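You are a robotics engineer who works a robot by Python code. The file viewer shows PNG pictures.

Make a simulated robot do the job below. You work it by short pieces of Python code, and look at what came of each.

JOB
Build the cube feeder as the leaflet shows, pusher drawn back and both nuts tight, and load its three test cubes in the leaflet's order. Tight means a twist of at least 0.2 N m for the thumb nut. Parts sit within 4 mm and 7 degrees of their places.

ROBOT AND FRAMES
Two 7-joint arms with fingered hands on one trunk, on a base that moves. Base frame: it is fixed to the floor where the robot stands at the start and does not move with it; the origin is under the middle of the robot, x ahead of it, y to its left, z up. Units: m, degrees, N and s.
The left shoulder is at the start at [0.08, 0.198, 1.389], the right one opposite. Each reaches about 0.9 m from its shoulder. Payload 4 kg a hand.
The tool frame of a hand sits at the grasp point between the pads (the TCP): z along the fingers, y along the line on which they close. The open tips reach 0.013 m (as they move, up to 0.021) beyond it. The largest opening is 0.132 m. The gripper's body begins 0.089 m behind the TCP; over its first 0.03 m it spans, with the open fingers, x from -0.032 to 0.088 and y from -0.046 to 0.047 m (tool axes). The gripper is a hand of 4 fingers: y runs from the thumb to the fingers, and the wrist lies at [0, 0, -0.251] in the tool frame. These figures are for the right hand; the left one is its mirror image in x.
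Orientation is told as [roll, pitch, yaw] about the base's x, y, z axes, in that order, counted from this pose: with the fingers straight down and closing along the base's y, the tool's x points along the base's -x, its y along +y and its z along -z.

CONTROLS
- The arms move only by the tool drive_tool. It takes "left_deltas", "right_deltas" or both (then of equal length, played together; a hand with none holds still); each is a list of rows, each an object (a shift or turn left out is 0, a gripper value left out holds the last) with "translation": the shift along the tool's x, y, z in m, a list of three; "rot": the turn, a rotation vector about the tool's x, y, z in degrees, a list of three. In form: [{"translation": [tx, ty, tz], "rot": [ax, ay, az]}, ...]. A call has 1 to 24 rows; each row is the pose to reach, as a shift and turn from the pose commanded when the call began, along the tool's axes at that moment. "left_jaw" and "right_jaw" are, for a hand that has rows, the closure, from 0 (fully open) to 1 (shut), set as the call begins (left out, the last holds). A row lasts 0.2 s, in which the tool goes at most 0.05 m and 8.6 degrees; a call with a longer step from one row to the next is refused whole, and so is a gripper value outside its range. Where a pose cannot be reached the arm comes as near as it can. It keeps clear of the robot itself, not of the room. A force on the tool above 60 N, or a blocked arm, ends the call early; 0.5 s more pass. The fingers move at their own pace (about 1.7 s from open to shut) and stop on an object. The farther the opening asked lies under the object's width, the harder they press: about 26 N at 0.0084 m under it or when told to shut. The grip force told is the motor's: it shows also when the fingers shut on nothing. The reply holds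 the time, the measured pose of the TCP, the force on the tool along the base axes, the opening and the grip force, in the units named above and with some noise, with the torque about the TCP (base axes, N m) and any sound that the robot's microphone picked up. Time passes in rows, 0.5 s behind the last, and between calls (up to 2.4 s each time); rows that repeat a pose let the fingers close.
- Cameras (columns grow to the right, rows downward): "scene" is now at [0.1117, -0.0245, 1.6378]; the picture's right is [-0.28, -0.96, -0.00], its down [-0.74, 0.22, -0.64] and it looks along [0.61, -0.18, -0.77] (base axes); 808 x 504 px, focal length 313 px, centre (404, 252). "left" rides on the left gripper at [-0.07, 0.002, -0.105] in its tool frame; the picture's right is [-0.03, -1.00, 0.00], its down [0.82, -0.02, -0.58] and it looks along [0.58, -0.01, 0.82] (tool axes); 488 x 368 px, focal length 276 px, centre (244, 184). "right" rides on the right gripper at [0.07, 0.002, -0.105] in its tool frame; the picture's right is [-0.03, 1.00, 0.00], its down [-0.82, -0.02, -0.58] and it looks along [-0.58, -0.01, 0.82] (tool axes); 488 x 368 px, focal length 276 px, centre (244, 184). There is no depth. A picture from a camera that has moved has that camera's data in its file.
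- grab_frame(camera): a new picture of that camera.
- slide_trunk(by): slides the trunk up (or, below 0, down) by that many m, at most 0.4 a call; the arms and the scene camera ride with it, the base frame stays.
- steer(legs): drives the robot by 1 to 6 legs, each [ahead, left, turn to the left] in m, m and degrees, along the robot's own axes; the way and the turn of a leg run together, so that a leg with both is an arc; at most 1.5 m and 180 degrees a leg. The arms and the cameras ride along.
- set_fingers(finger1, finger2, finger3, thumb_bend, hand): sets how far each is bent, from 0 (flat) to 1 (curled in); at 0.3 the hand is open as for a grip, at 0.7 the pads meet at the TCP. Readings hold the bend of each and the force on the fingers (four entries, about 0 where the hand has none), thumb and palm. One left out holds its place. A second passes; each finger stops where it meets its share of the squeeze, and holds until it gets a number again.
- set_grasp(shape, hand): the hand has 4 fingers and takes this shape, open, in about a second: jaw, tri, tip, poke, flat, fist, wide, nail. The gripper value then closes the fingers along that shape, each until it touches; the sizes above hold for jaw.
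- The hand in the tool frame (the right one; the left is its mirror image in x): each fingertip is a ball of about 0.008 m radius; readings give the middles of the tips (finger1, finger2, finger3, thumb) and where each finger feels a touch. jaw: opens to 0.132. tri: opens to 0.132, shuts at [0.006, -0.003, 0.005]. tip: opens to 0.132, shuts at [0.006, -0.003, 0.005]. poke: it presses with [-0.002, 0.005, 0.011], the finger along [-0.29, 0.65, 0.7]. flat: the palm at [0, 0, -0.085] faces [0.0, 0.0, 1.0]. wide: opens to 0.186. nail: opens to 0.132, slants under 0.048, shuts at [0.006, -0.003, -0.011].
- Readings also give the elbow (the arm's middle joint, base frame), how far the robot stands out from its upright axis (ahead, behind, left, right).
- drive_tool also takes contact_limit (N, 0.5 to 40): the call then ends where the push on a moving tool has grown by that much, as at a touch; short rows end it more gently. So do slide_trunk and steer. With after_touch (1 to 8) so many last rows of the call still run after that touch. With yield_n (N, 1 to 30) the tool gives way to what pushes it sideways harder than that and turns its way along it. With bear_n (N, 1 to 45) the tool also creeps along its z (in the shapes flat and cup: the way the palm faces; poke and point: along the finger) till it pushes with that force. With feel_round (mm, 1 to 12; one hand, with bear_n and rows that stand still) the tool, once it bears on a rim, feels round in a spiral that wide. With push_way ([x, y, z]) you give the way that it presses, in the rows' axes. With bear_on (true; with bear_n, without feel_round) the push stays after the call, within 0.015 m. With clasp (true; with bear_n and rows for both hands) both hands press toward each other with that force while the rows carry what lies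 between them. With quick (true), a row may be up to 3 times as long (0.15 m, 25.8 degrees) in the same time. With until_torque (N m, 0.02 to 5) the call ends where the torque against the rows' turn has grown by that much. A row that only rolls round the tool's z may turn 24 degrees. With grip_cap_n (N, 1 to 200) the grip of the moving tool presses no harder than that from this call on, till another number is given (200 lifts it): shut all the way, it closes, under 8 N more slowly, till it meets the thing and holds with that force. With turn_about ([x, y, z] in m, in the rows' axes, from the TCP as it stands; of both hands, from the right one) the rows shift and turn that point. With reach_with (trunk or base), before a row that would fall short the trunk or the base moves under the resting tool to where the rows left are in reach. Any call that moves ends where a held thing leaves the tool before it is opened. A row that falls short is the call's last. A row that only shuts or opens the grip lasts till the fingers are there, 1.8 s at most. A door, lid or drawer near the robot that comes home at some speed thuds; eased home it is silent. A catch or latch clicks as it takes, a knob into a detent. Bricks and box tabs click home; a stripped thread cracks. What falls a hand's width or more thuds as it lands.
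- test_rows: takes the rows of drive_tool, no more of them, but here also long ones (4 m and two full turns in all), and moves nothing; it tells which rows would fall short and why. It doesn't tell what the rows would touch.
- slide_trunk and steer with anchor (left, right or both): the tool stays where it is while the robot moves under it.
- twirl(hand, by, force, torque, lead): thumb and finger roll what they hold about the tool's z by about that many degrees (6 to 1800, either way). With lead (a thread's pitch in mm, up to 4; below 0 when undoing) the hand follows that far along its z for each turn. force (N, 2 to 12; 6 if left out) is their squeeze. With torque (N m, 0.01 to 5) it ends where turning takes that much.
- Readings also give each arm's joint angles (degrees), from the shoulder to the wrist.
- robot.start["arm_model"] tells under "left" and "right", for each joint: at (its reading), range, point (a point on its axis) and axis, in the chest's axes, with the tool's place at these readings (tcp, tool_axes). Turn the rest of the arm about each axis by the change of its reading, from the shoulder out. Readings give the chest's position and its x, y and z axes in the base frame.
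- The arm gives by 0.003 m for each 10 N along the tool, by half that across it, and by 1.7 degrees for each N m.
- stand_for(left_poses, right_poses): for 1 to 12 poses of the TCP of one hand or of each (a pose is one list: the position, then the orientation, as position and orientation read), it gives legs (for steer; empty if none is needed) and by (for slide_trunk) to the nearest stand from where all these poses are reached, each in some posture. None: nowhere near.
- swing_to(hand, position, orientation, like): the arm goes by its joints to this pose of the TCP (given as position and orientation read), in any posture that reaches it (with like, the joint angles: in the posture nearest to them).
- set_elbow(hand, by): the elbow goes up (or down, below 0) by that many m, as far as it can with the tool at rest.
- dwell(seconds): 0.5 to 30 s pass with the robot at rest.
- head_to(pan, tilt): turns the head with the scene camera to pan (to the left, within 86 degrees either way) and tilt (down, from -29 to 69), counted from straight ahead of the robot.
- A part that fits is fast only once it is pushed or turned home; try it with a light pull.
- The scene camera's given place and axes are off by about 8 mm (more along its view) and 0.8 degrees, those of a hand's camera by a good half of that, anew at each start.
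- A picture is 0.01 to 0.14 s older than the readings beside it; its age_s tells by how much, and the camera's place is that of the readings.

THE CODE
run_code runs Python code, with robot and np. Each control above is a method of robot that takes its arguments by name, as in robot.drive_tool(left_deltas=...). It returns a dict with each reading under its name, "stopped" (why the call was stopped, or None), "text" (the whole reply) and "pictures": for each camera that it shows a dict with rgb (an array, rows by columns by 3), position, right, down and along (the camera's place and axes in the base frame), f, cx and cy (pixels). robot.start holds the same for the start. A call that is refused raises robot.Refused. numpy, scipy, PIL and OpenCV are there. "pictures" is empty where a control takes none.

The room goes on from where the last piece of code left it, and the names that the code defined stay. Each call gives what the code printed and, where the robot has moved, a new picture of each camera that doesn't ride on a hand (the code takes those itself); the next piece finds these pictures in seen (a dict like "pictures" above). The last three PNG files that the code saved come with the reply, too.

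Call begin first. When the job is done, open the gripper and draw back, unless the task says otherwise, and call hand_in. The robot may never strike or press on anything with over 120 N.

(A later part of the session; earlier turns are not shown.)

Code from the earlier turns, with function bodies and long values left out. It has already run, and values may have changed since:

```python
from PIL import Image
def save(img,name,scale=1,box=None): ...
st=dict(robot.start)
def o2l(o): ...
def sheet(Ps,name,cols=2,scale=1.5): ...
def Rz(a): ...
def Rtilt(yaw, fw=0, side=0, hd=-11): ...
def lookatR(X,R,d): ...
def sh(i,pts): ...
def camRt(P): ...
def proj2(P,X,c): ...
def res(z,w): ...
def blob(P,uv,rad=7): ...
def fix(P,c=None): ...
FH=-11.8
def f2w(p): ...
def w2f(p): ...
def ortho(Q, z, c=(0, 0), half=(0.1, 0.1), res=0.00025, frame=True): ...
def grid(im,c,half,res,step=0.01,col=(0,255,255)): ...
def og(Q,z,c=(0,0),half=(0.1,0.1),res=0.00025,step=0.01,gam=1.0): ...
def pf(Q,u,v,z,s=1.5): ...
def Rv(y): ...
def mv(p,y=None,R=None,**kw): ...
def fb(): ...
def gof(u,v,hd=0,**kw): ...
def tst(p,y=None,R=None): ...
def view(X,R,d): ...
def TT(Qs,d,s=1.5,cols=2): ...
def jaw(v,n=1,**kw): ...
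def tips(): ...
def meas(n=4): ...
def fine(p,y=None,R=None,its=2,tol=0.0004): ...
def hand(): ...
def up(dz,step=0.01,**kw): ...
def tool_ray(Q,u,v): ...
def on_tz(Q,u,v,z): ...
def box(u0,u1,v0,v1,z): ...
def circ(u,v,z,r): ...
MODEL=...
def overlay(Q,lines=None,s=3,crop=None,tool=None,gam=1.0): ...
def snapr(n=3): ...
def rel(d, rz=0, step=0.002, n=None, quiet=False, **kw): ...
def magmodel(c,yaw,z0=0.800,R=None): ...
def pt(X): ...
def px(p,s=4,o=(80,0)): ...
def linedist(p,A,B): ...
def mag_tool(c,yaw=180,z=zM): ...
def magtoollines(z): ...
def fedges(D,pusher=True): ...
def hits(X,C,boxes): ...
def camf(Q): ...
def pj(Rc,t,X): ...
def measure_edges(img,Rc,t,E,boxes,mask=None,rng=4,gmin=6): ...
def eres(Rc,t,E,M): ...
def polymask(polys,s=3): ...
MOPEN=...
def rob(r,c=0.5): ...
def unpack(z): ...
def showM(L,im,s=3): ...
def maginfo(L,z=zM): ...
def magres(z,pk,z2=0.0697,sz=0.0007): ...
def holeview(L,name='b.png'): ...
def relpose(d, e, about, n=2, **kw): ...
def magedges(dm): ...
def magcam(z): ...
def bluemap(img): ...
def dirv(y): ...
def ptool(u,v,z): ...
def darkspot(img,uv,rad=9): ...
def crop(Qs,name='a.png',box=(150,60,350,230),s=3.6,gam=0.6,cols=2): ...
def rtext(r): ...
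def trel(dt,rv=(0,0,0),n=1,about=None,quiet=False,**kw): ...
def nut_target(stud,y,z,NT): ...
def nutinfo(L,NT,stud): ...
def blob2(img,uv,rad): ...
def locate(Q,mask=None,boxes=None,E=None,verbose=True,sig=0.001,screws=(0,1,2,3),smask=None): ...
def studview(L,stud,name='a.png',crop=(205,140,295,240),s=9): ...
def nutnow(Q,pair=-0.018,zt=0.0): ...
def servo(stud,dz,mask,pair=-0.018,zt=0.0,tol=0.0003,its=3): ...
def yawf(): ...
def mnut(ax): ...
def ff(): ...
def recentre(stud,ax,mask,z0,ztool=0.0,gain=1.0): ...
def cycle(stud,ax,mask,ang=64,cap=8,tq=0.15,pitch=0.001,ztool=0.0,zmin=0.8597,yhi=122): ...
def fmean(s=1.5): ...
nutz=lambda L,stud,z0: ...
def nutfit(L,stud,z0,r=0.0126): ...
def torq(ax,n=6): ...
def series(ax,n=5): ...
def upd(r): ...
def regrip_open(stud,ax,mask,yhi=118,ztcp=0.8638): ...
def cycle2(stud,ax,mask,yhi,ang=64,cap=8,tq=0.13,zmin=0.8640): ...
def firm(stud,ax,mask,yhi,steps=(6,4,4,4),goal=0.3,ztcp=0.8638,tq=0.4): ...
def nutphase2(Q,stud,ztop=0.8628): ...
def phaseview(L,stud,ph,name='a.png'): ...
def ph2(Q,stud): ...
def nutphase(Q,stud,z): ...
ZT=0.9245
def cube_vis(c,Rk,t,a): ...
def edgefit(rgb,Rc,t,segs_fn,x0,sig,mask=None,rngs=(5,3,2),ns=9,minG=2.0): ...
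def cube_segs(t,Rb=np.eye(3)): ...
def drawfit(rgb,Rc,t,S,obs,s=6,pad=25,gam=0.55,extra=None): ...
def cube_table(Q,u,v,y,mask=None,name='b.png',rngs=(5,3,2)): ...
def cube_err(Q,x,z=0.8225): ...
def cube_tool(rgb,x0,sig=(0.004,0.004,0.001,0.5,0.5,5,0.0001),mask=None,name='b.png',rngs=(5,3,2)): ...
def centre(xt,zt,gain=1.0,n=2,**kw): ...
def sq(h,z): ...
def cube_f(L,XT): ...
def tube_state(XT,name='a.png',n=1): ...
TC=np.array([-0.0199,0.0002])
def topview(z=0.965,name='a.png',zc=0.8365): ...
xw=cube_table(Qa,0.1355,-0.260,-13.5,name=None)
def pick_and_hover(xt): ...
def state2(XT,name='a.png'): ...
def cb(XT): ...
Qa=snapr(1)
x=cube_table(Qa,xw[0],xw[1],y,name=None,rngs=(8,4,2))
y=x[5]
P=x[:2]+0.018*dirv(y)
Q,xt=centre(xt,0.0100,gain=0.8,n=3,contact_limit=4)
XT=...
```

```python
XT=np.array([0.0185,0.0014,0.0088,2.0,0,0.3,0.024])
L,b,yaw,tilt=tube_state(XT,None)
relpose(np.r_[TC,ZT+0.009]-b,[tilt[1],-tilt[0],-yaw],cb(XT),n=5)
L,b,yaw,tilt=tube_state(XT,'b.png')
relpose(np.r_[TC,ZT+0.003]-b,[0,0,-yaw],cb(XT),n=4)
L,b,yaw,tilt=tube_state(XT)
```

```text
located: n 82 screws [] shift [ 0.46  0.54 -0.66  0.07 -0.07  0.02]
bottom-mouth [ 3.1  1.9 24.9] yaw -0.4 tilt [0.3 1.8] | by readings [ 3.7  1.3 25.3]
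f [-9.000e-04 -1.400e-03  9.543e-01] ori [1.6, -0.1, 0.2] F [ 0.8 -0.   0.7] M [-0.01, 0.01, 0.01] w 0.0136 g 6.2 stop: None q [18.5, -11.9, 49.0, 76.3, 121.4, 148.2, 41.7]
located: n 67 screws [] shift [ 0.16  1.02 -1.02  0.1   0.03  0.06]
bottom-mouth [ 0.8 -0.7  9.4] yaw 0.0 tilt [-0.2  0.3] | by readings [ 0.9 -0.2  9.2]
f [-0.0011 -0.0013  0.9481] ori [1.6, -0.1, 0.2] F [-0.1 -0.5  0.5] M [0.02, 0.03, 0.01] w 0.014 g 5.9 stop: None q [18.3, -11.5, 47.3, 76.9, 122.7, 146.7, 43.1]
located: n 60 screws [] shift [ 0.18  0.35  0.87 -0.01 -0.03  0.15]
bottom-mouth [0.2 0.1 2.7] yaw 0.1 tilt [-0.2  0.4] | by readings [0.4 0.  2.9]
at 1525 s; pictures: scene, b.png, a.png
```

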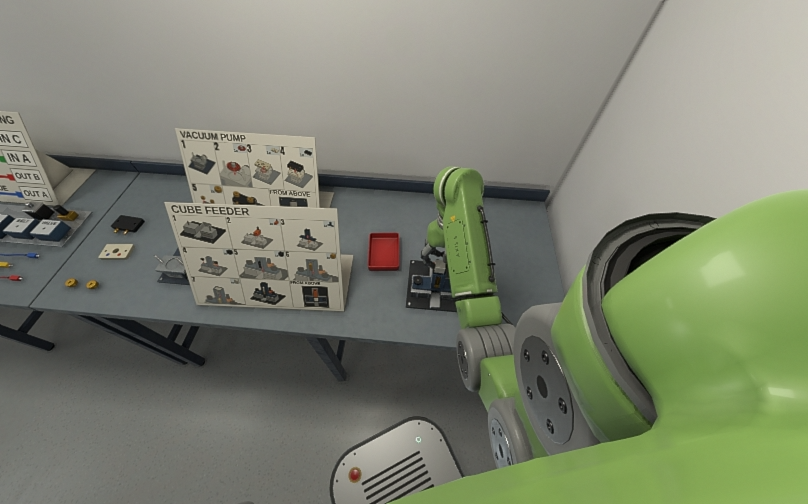

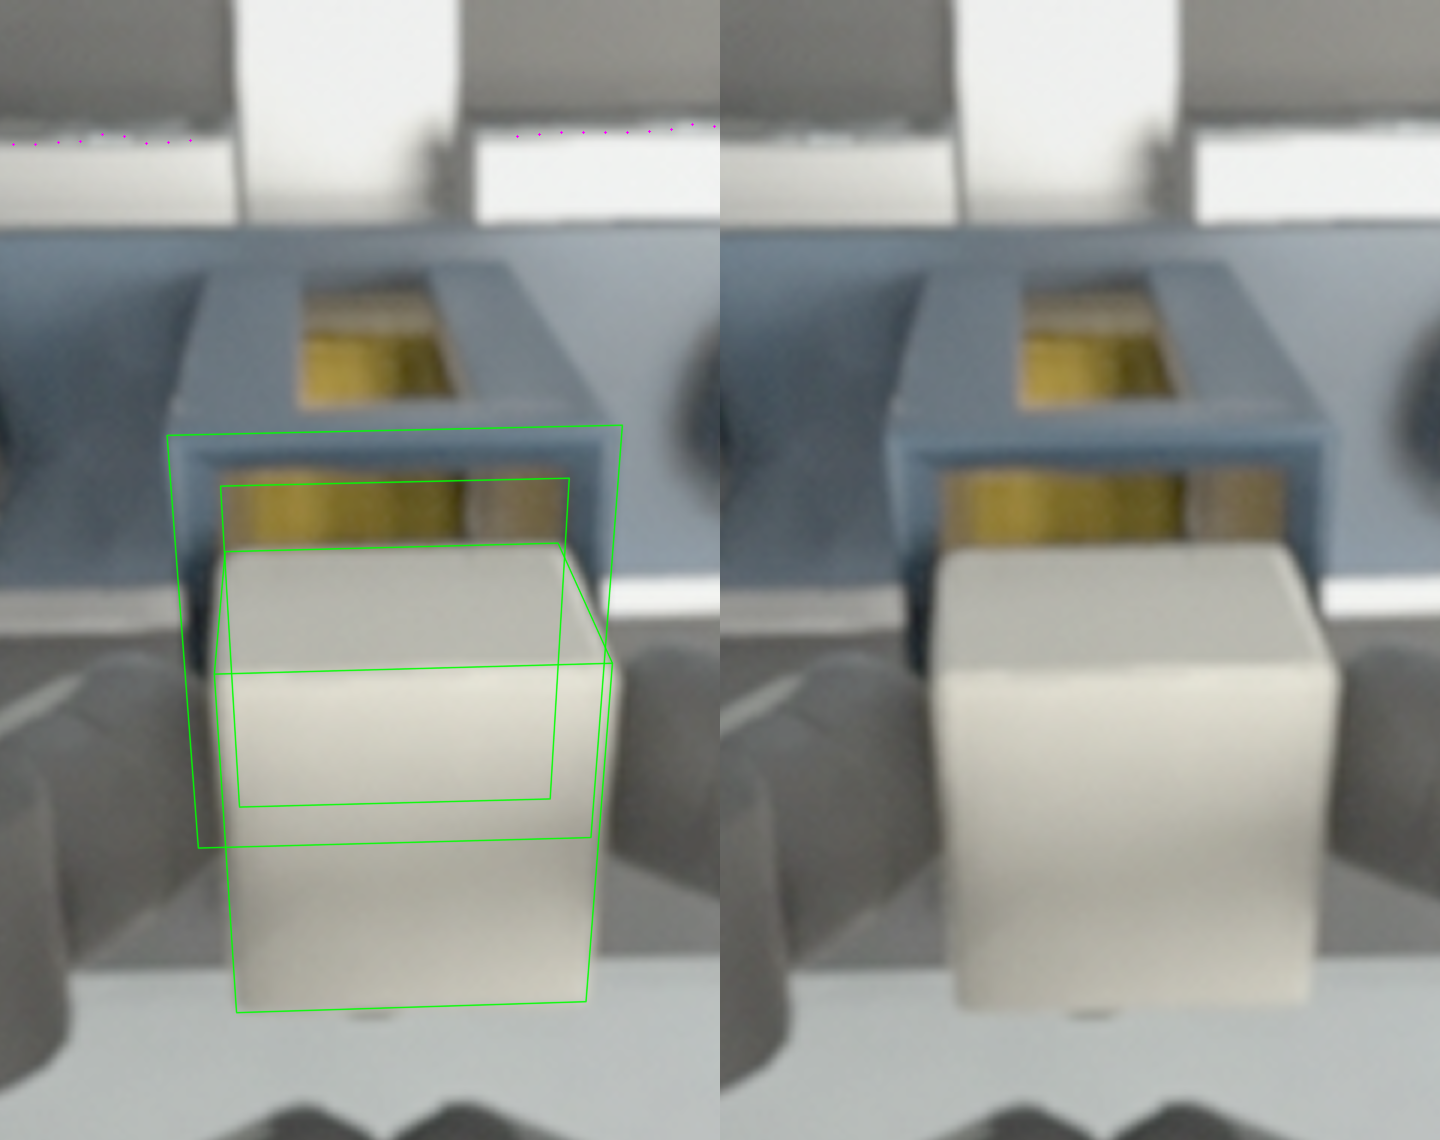

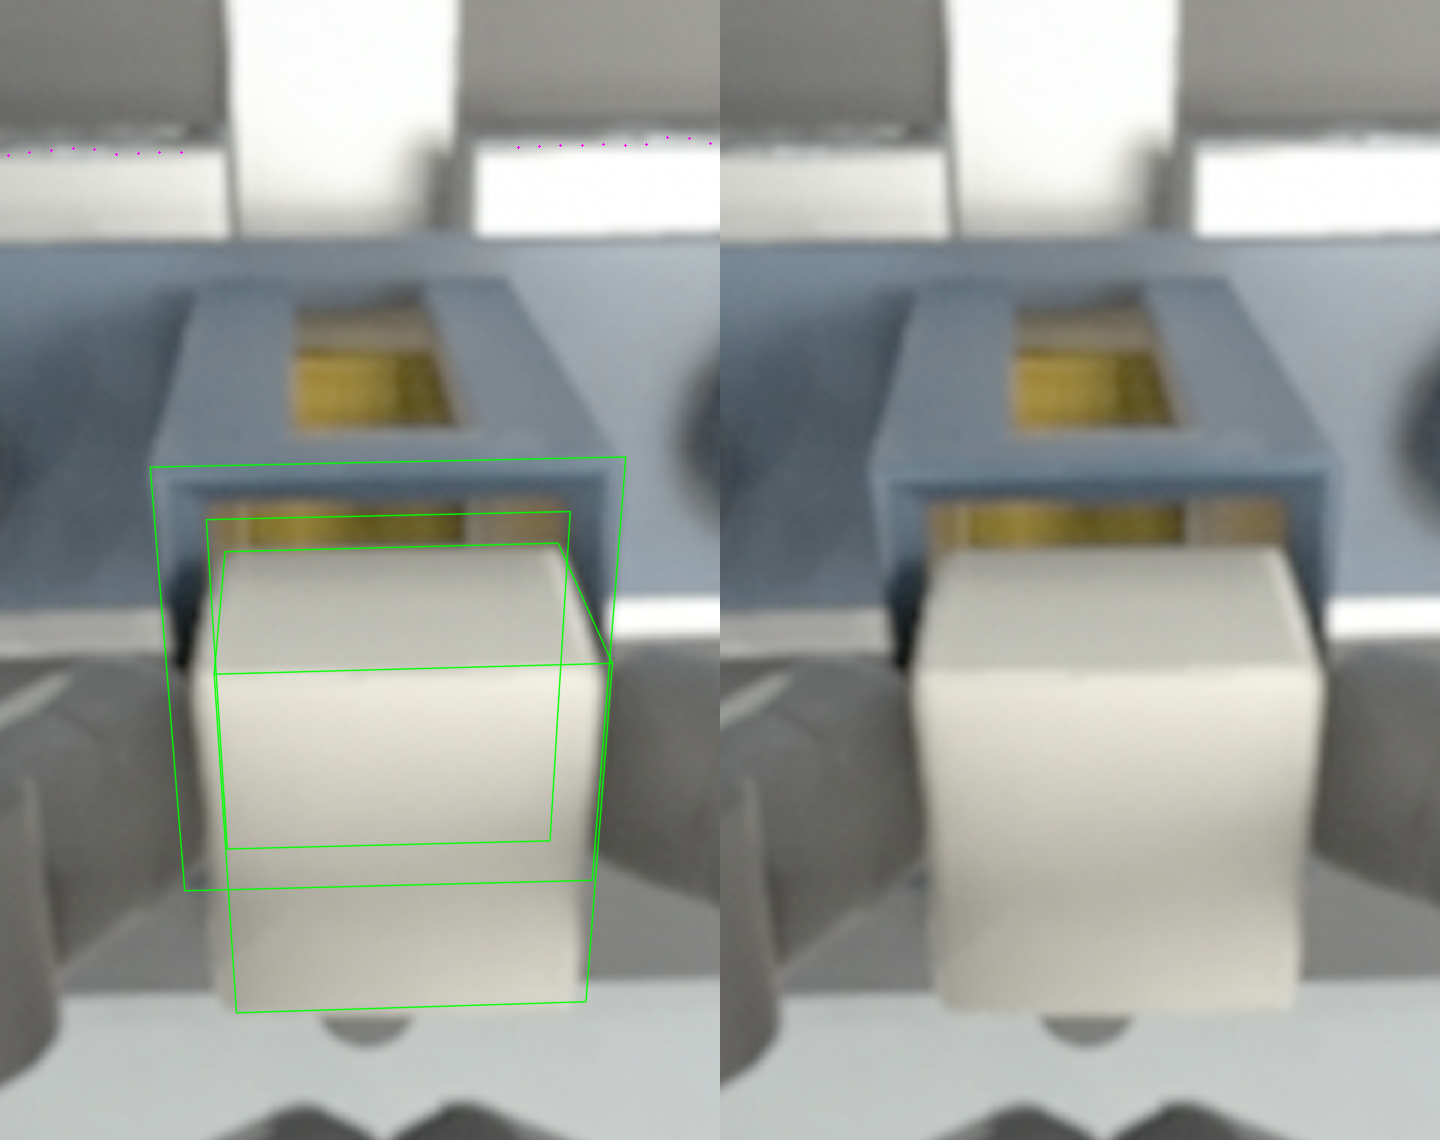

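```python
XT=np.array([0.0185,0.0008,0.0090,0.5,0,0.3,0.024])
f0=fmean(1.0)
r=rel([0.0,0.0002,-0.0075],step=0.001,contact_limit=2)
print(f0,fmean(1.0)); hand()
L,b,yaw,tilt=tube_state(XT)
```

```text
f [-2.300e-03 -2.000e-04  9.464e-01] ori [1.6, -0.1, 0.2] F [-1.8  0.7  1.5] M [-0.03, 0.03, -0.02] w 0.0141 g 6.2 stop: stopped in row 4 (right hand): the force on the tool changed by as much as was asked; the commanded pose now lies on the row's line, as far along as the tool got q [18.2, -11.5, 46.9, 77.1, 122.9, 146.3, 43.5]
[-0.01 -0.11 -0.66] [-0.63  0.3   0.73]
w 0.0141 g 5.9 ff [5.6, 0.0, 0.0, 0.1, 5.4, 0.0] tips [[18.0, 19.8, 5.1], [-18.2, 6.7, 4.2], [-18.3, -6.5, 4.1], [18.5, -17.0, 5.4]] touch [[0.018, 0.0146, 0.0049], None, None, [0.0195, -0.0111, 0.005]]
located: n 57 screws [] shift [-0.03  0.84 -0.46  0.02 -0.    0.24]
bottom-mouth [-0.6  0.3  0.9] yaw 0.1 tilt [-0.2 -1.2] | by readings [-0.8  0.8  0.9]
at 1529 s; pictures: scene, a.png
```

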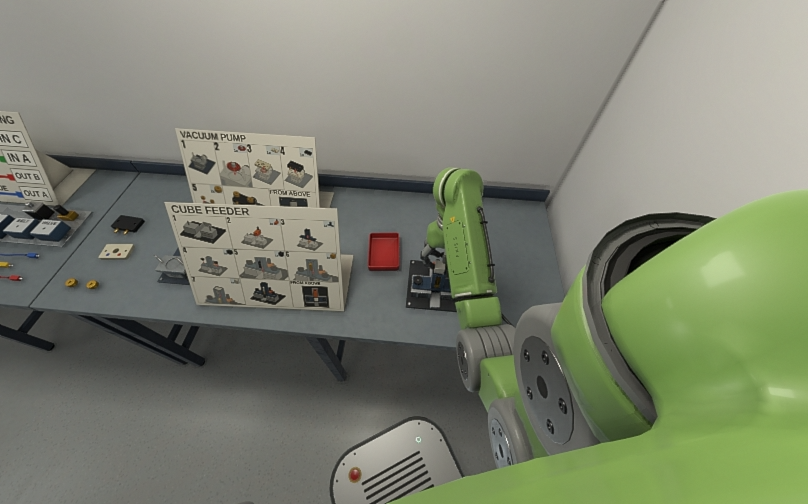

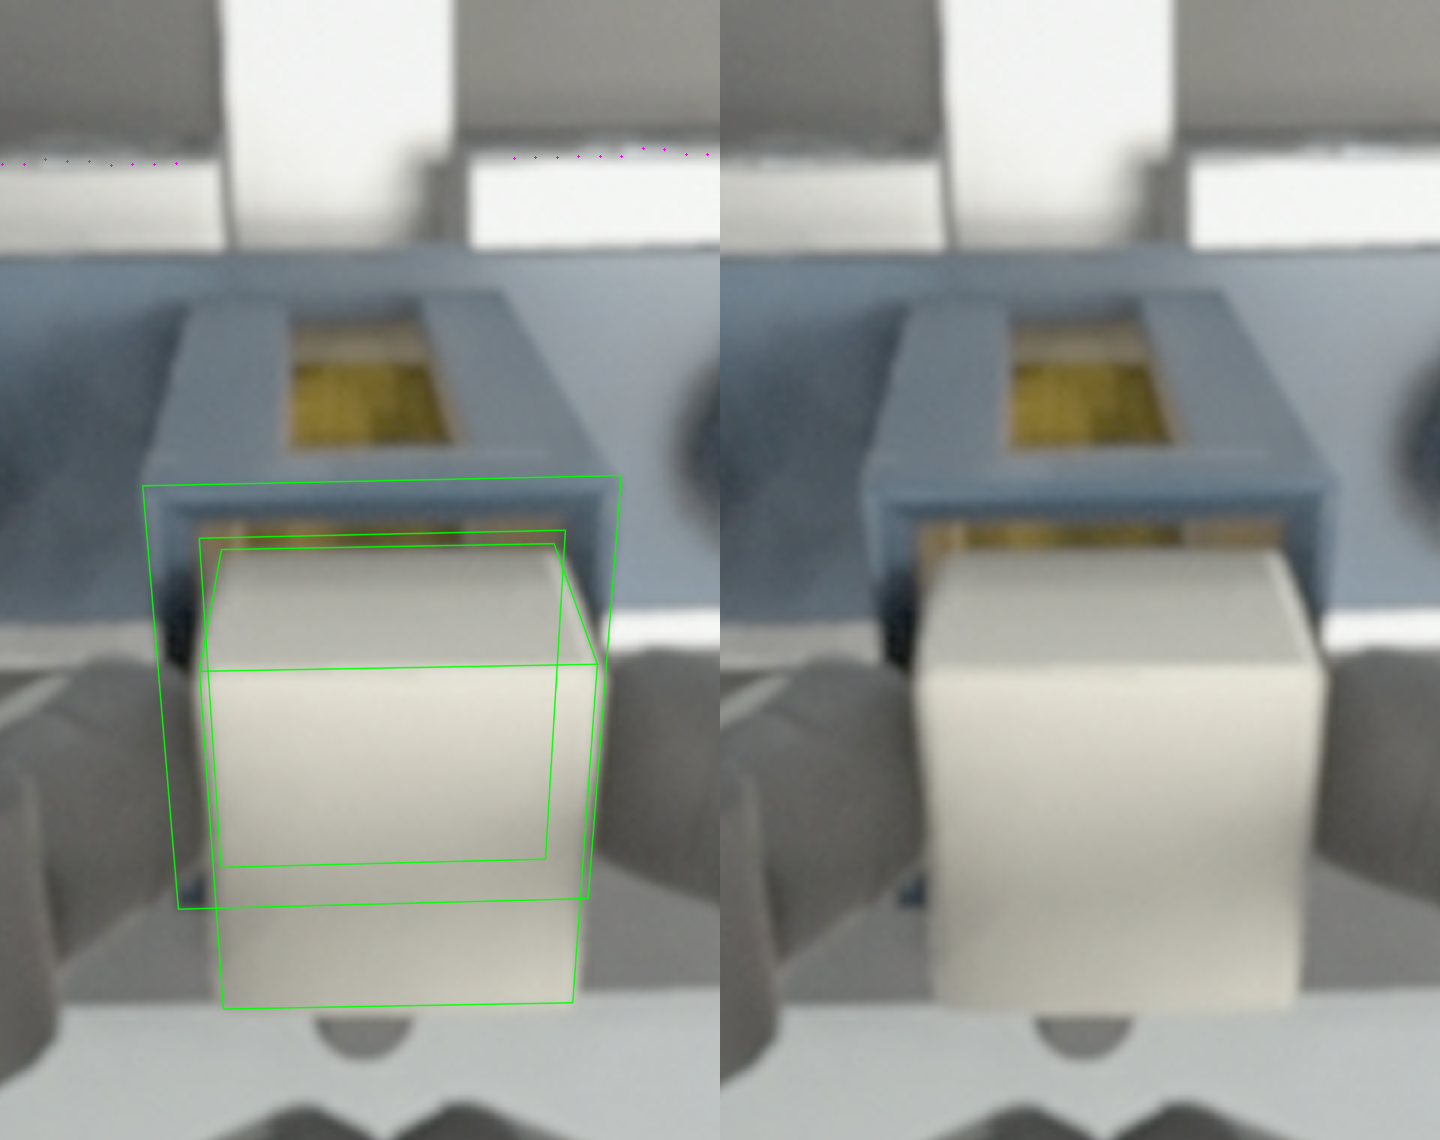

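```python
print([fmean(2.0) for i in range(2)])
rel([0,0,0.002],n=2)
print([fmean(2.0) for i in range(2)])
r=rel([0.0,0.0,-0.004],step=0.001,contact_limit=3)
print([fmean(2.0) for i in range(2)]); hand()
L,b,yaw,tilt=tube_state(XT)
```

```text
[array([-0.66, -0.11,  0.89]), array([-0.89, -0.14,  0.85])]
f [-1.100e-03 -4.000e-04  9.481e-01] ori [1.5, -0.1, 0.3] F [ 0.4 -0.1  0.5] M [0.0, 0.01, 0.0] w 0.013 g 6.1 stop: None q [18.3, -11.5, 47.3, 76.9, 122.6, 146.7, 43.0]
[array([ 0.01, -0.02, -0.04]), array([-0.23, -0.1 , -0.14])]
f [-0.0014 -0.0016  0.9443] ori [1.6, -0.1, 0.2] F [-0.7  0.1 -0.2] M [-0.01, -0.02, -0.03] w 0.0129 g 5.8 stop: None q [18.3, -11.3, 46.4, 77.2, 123.3, 145.8, 43.7]
[array([-0.42, -0.13, -0.06]), array([-0.62, -0.02,  0.09])]
w 0.0133 g 6.6 ff [5.5, 0.0, 0.0, 0.0, 5.6, 0.0] tips [[18.2, 20.0, 5.1], [-18.2, 6.7, 4.2], [-18.3, -6.5, 4.1], [18.4, -17.0, 5.0]] touch [[0.0183, 0.0144, 0.005], None, None, [0.0181, -0.0114, 0.0052]]
located: n 57 screws [] shift [-0.16  0.61  0.47  0.01  0.    0.12]
bottom-mouth [-0.1  0.1 -1.1] yaw 0.1 tilt [-0.2 -1.1] | by readings [ 0.1 -0.6 -1.3]
at 1543 s; pictures: scene, a.png
```

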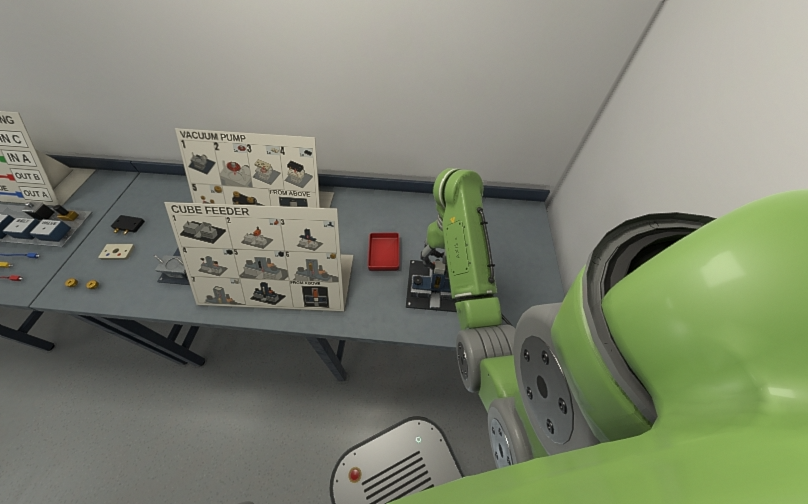

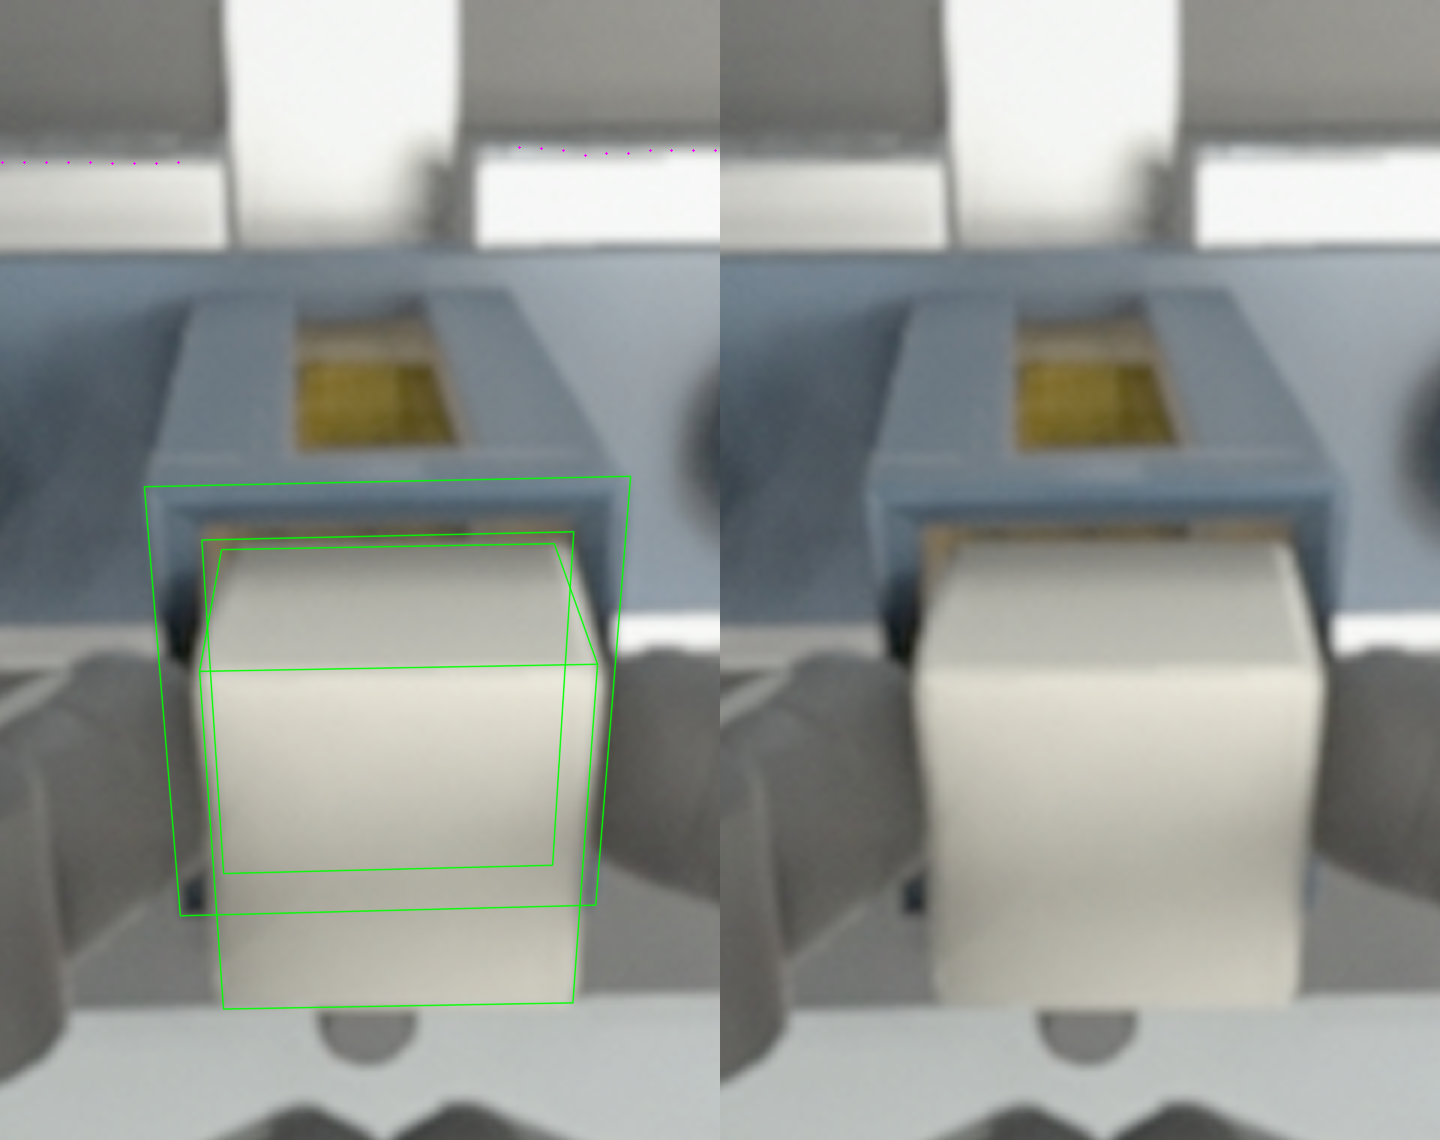

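```python
r=rel([-0.0008,0.0,-0.0035],step=0.001,contact_limit=3)
print([fmean(2.0) for i in range(1)]); hand()
L,b,yaw,tilt=tube_state(XT)
```

```text
f [-2.400e-03  1.000e-04  9.409e-01] ori [1.5, -0.1, 0.3] F [ 0.2 -1.6  0.1] M [-0.02, 0.0, 0.03] w 0.0137 g 6.2 stop: None q [18.1, -11.1, 45.4, 77.6, 124.0, 145.0, 44.6]
[array([-0.2 , -1.5 ,  0.14])]
w 0.0137 g 7.0 ff [4.6, 0.0, 0.0, 0.0, 6.3, 0.0] tips [[18.2, 20.0, 5.1], [-18.2, 6.7, 4.2], [-18.3, -6.5, 4.1], [18.9, -17.7, 4.5]] touch [[0.0188, 0.0135, 0.0054], None, None, [0.0191, -0.0109, 0.0044]]
located: n 56 screws [] shift [-0.71  0.18 -0.09 -0.03  0.07  0.02]
bottom-mouth [-0.9  1.1 -4.8] yaw 0.1 tilt [-0.2 -1.1] | by readings [-0.9  1.2 -4.8]
at 1548 s; pictures: scene, a.png
```

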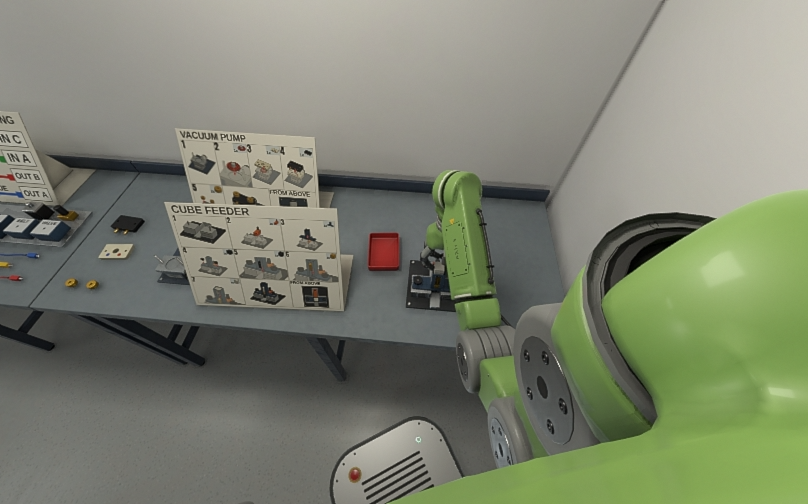

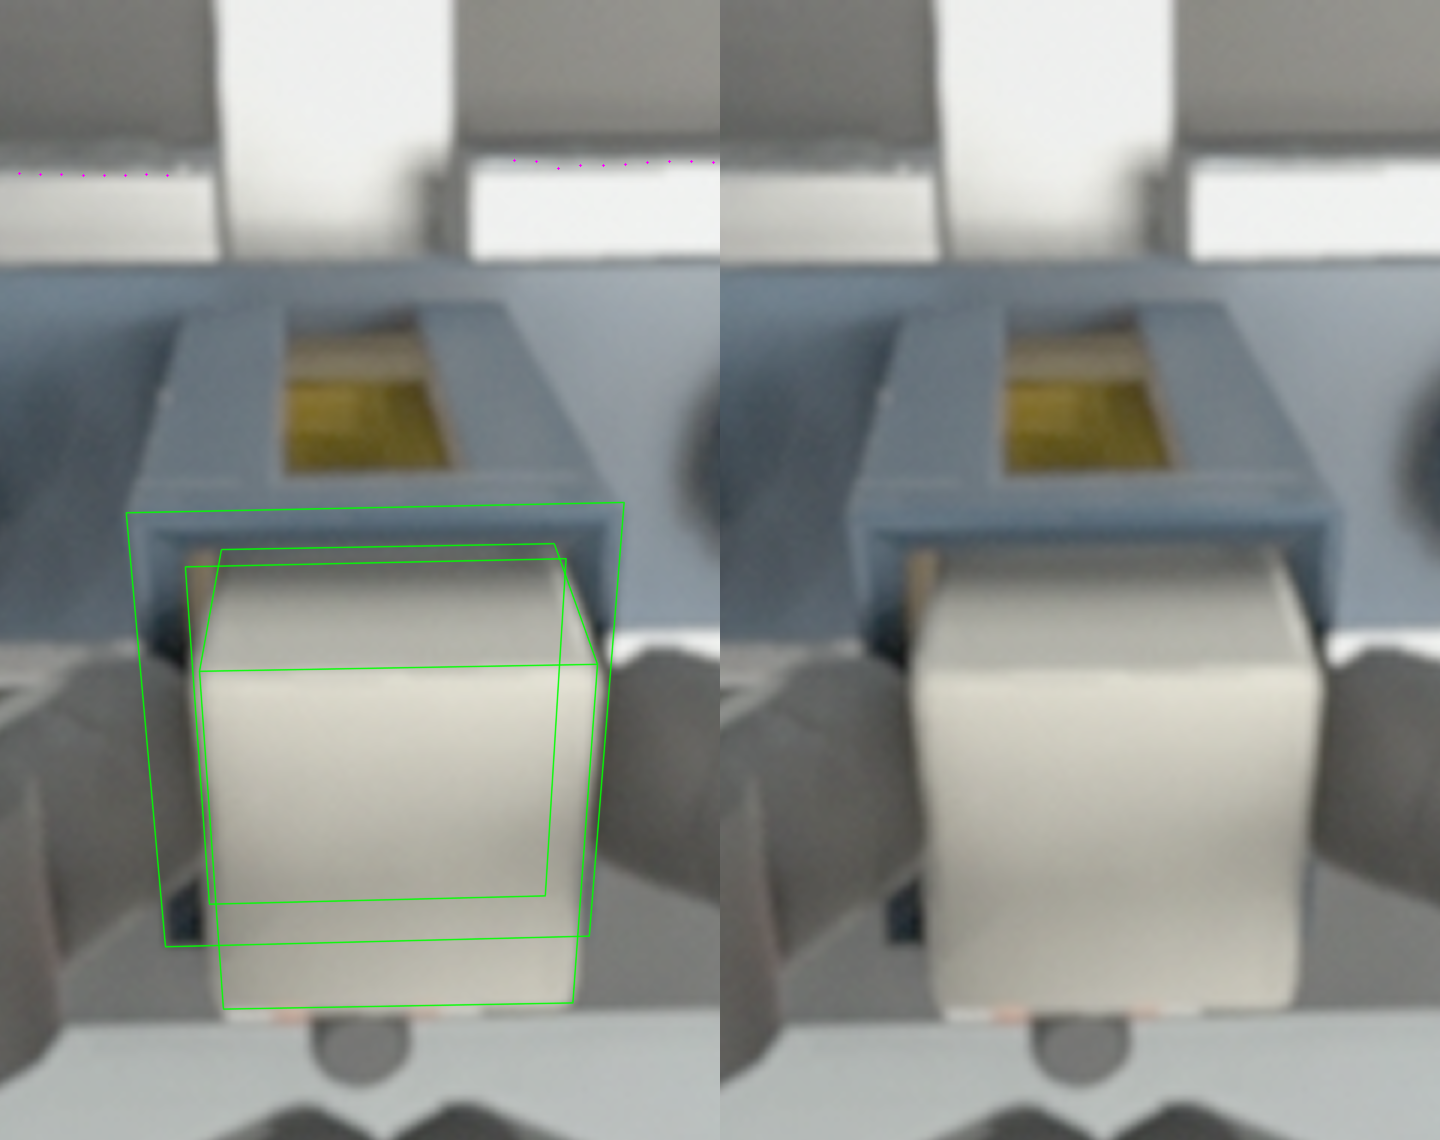

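```python
r=rel([0.0002,-0.0012,-0.0005],n=2); print(fmean(1.5),ff())
Q0=snapr(1)
r=jaw(0.70,n=3); print([l for l in r['text'].split('\n') if 'sound' in l.lower() or 'heard' in l.lower() or 'thud' in l.lower()]); fb()
Q1=snapr(1)
up(0.03,0.008)
jaw(0.3)
Q2=snapr(1)
crop([Q0,Q1,Q2],'c.png',box=(170,0,320,200),s=3.2,gam=0.6,cols=3)
```

```text
f [-1.400e-03  4.000e-04  9.403e-01] ori [1.6, -0.1, 0.3] F [-0.6  0.7 -0.9] M [0.0, 0.01, 0.02] w 0.0138 g 6.2 stop: None q [18.3, -11.0, 45.3, 77.5, 124.1, 144.8, 44.5]
[-0.26  0.17 -0.24] [5.5 0.  0.1 5.3]
[]
f [-1.200e-03  2.000e-04  9.403e-01] ori [1.6, -0.1, 0.2] F [-0.6 -0.2  0.1] M [0.01, -0.01, 0.0] w 0.0395 g 0.1 stop: None q [18.3, -11.0, 45.3, 77.5, 124.2, 144.8, 44.5]
f [-0.002  -0.0023  0.9704] ori [1.6, -0.1, 0.2] F [0.2 0.  0.2] M [0.0, 0.0, 0.01] w 0.0395 g 0.0 stop: None q [18.5, -13.1, 53.0, 75.1, 118.2, 152.1, 38.5]
at 1555 s; pictures: scene, c.png
```

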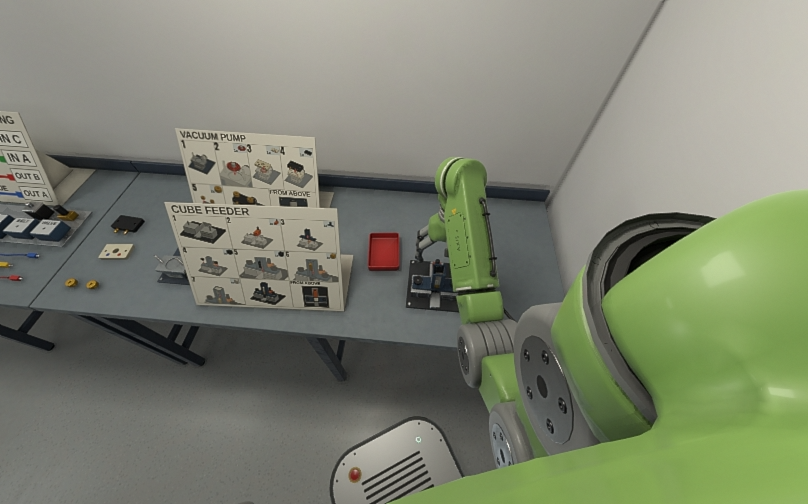

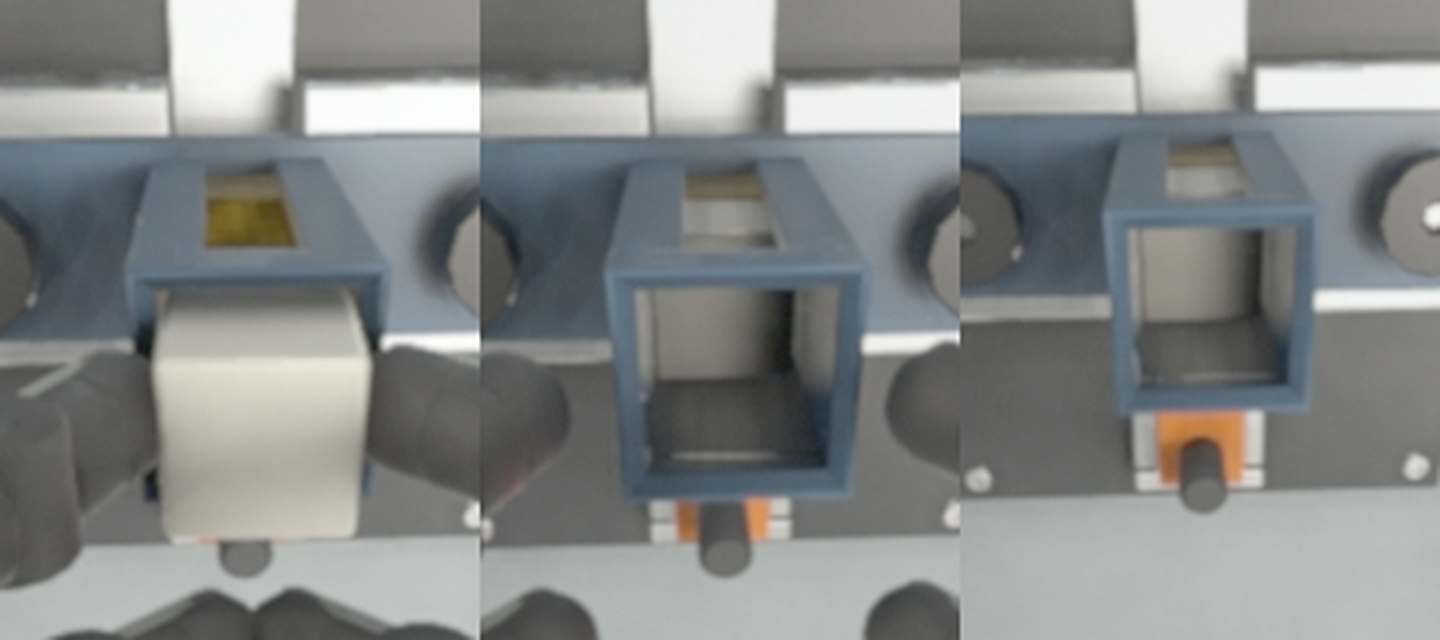

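```python
L=topview(zc=0.8845)
Ltop=L
im1=np.array(Image.open('a.png')); 
save(og(L,0.8365,(0.0,0.0),(0.085,0.085),0.0002,0.01,0.6),'b.png')
mv([-0.01,-0.0,0.99],0,step=0.02)
gof(-0.70,0.04,30); fb()
R=Rtilt(FH,20,0,hd=FH)
if tst([-0.125,0,0.905],R=R):
    mv([-0.135,0,0.96],R=R,step=0.015); mv([-0.125,0,0.905],R=R,step=0.012)
    Qf=snapr(2); Lf=locate(Qf,MOPEN)
    cubes=[[[-0.032,v,z] for v,z in ((-0.012,z0),(0.012,z0),(0.012,z0+0.024),(-0.012,z0+0.024),(-0.012,z0))] for z0 in (0.8125,0.8365,0.8605)]
    save(np.hstack([overlay(Lf,cubes,s=5,gam=0.55,crop=(175,100,315,320)),overlay(Lf,[],s=5,gam=0.55,crop=(175,100,315,320))]),'c.png')
```

```text
f [0.0091 0.0021 0.9647] ori [0.1, 19.9, 0.3] F [ 0.6 -0.4 -0.5] M [-0.01, 0.03, 0.0] w 0.0907 g 0.0 stop: None q [19.4, 4.0, 61.5, 33.3, 108.9, 165.1, 26.3]
located: n 250 screws [(0, [-0.1, 0.2]), (1, [-0.1, 0.1]), (2, [0.1, -0.4]), (3, [-0.2, 0.1])] shift [ 1.52  0.49  0.38 -0.1   0.23  0.02]
cam [-1.830e-02  8.000e-04  1.081e+00]
f [-1.050e-02  3.000e-04  9.904e-01] ori [0.3, 0.2, 0.1] F [ 1.1 -0.5 -0.7] M [0.03, 0.04, -0.01] w 0.0907 g 0.1 stop: None q [17.1, -17.7, 62.7, 70.8, 113.1, 156.5, 35.8]
base [-0.0427, -0.0133, 18.3] None [-0.0446, -0.0117, 1.3953]
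base f [-0.701  0.043  0.   ]
f [-1.616e-01 -2.000e-04  9.909e-01] ori [0.3, 0.2, 0.0] F [-0.5  0.4 -0.1] M [0.02, -0.01, 0.02] w 0.0907 g 0.0 stop: None q [17.1, -17.5, 62.7, 70.6, 113.0, 156.6, 35.7]
f [-1.335e-01 -6.000e-04  9.601e-01] ori [0.1, -19.9, -0.1] F [-0.4 -0.3  0.4] M [0.0, -0.01, 0.01] w 0.0907 g 0.1 stop: None q [14.2, -17.8, 37.2, 97.9, 133.0, 121.4, 62.5]
f [-0.1234 -0.      0.9043] ori [0.1, -19.9, -0.1] F [-0.2  0.2 -0.9] M [0.0, 0.01, 0.0] w 0.0907 g 0.0 stop: None q [14.6, -14.7, 29.1, 94.0, 140.1, 108.3, 70.0]
located: n 64 screws [(0, [0.0, -0.2]), (1, [-0.3, -0.3])] shift [ 0.52 -0.21  1.18  0.03  0.28  0.04]
at 1564 s; pictures: scene, a.png, b.png, c.png
```

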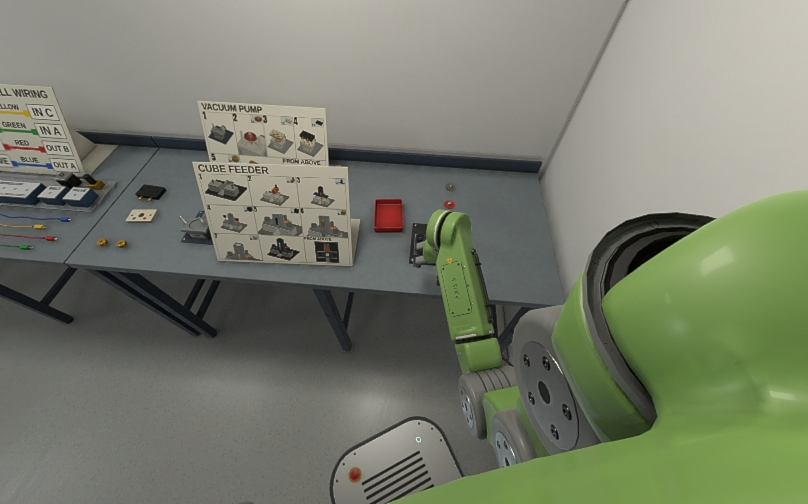

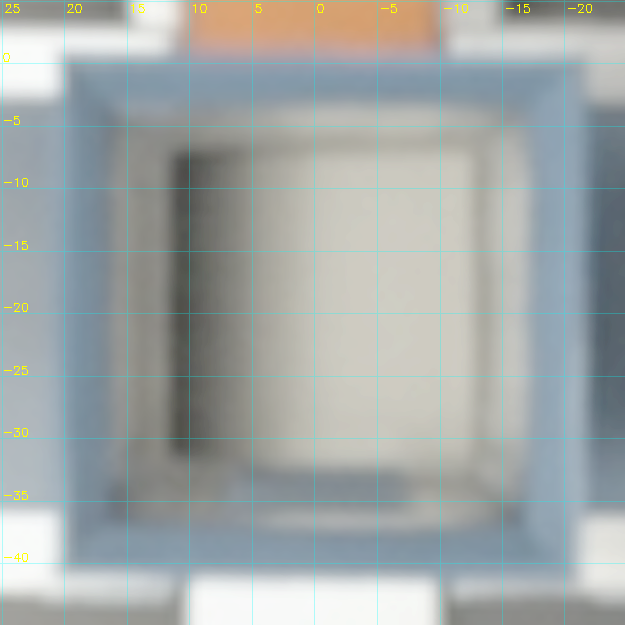

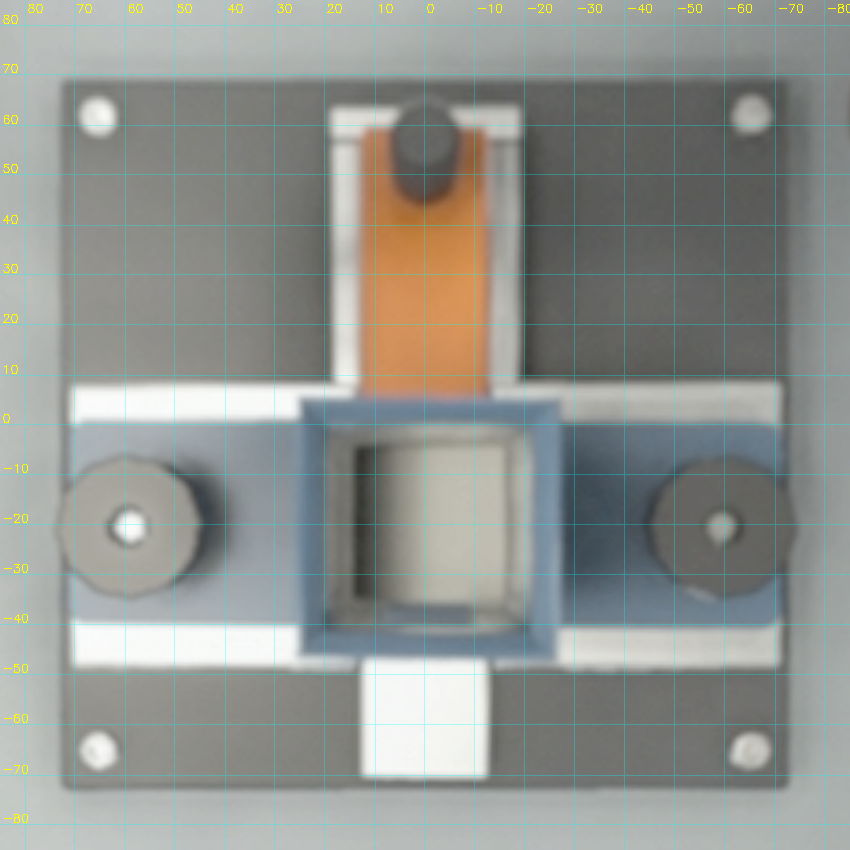

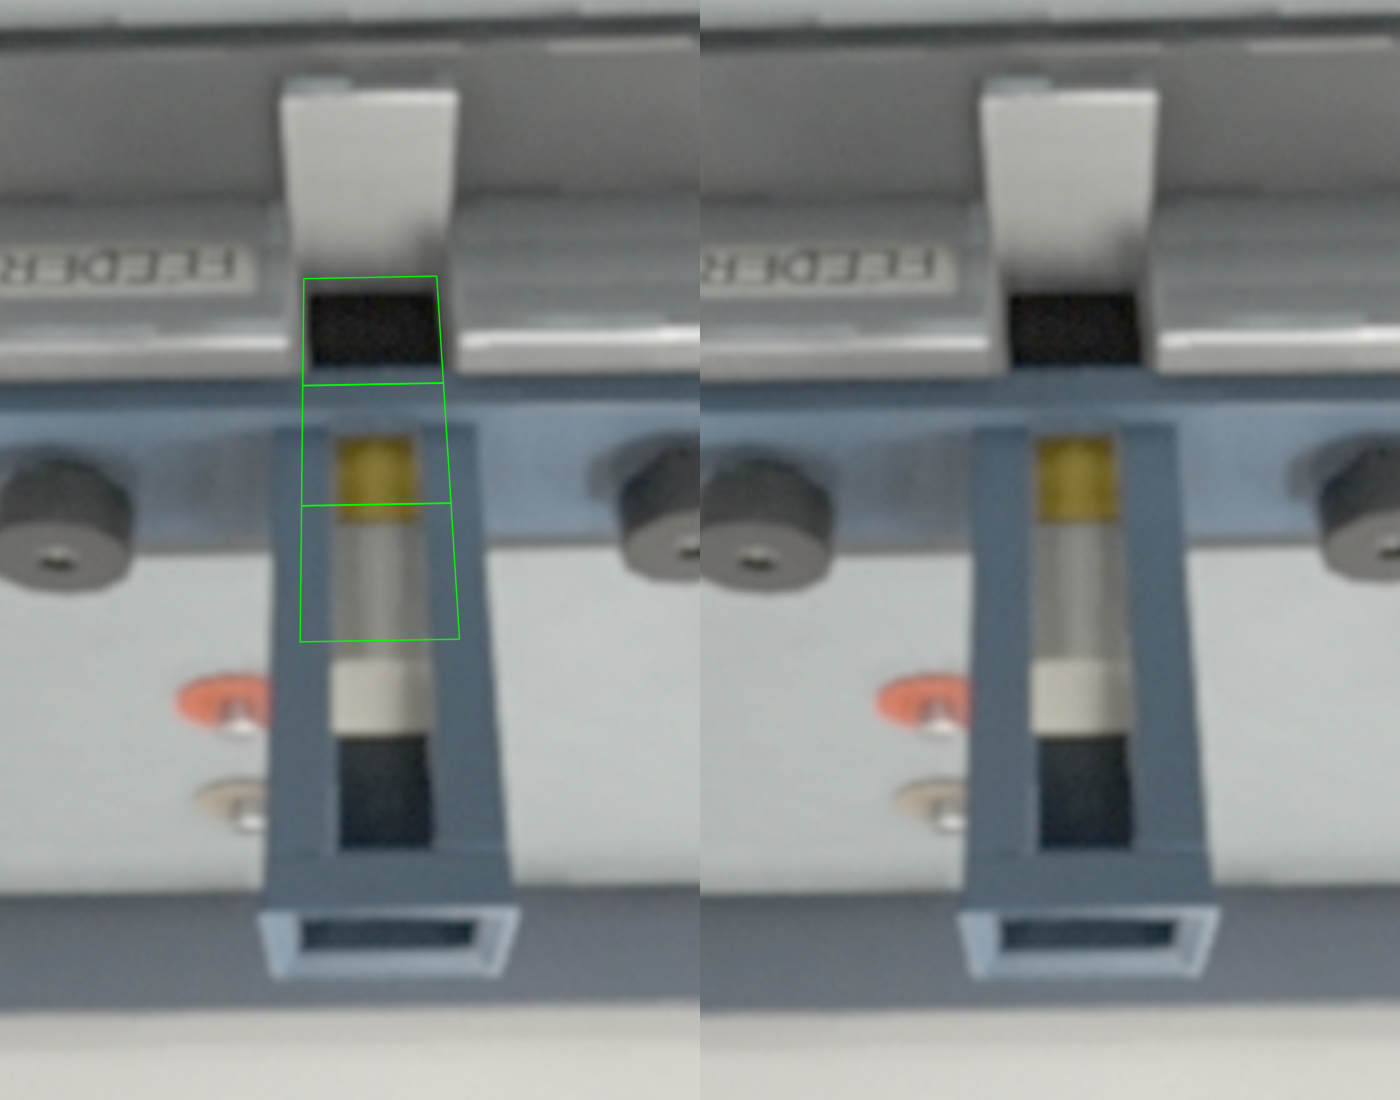

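```python
save(showM(Lf,overlay(Lf,MODEL,s=4,gam=0.55),4)[60*4:330*4,110*4:400*4],'a.png')
R=Rtilt(FH,0,0,hd=FH)
mv([-0.135,0,0.93],R=Rtilt(FH,20,0,hd=FH),step=0.012)
mv([-0.10,0,0.93],R=R,step=0.012)
Qg=snapr(2); Lg=locate(Qg,MOPEN)
save(np.hstack([overlay(Lg,cubes+MODEL,s=5,gam=0.55,crop=(175,120,315,340)),overlay(Lg,[],s=5,gam=0.55,crop=(175,120,315,340))]),'c.png')
```

```text
f [-0.136  -0.0011  0.93  ] ori [0.1, -20.0, -0.1] F [ 0.5 -0.3  0.1] M [-0.03, 0.02, 0.0] w 0.0907 g 0.0 stop: None q [14.2, -17.6, 32.7, 97.6, 136.9, 114.3, 66.9]
f [-9.920e-02 -9.000e-04  9.297e-01] ori [-0.2, 0.1, 0.0] F [0.3 0.6 0.1] M [0.02, 0.01, 0.01] w 0.0907 g 0.0 stop: None q [18.2, 2.4, 37.3, 68.6, 126.7, 138.9, 48.4]
located: n 87 screws [(0, [0.0, -0.1]), (1, [-0.2, -0.2])] shift [0.31 0.32 0.62 0.03 0.24 0.  ]
at 1567 s; pictures: scene, a.png, c.png
```

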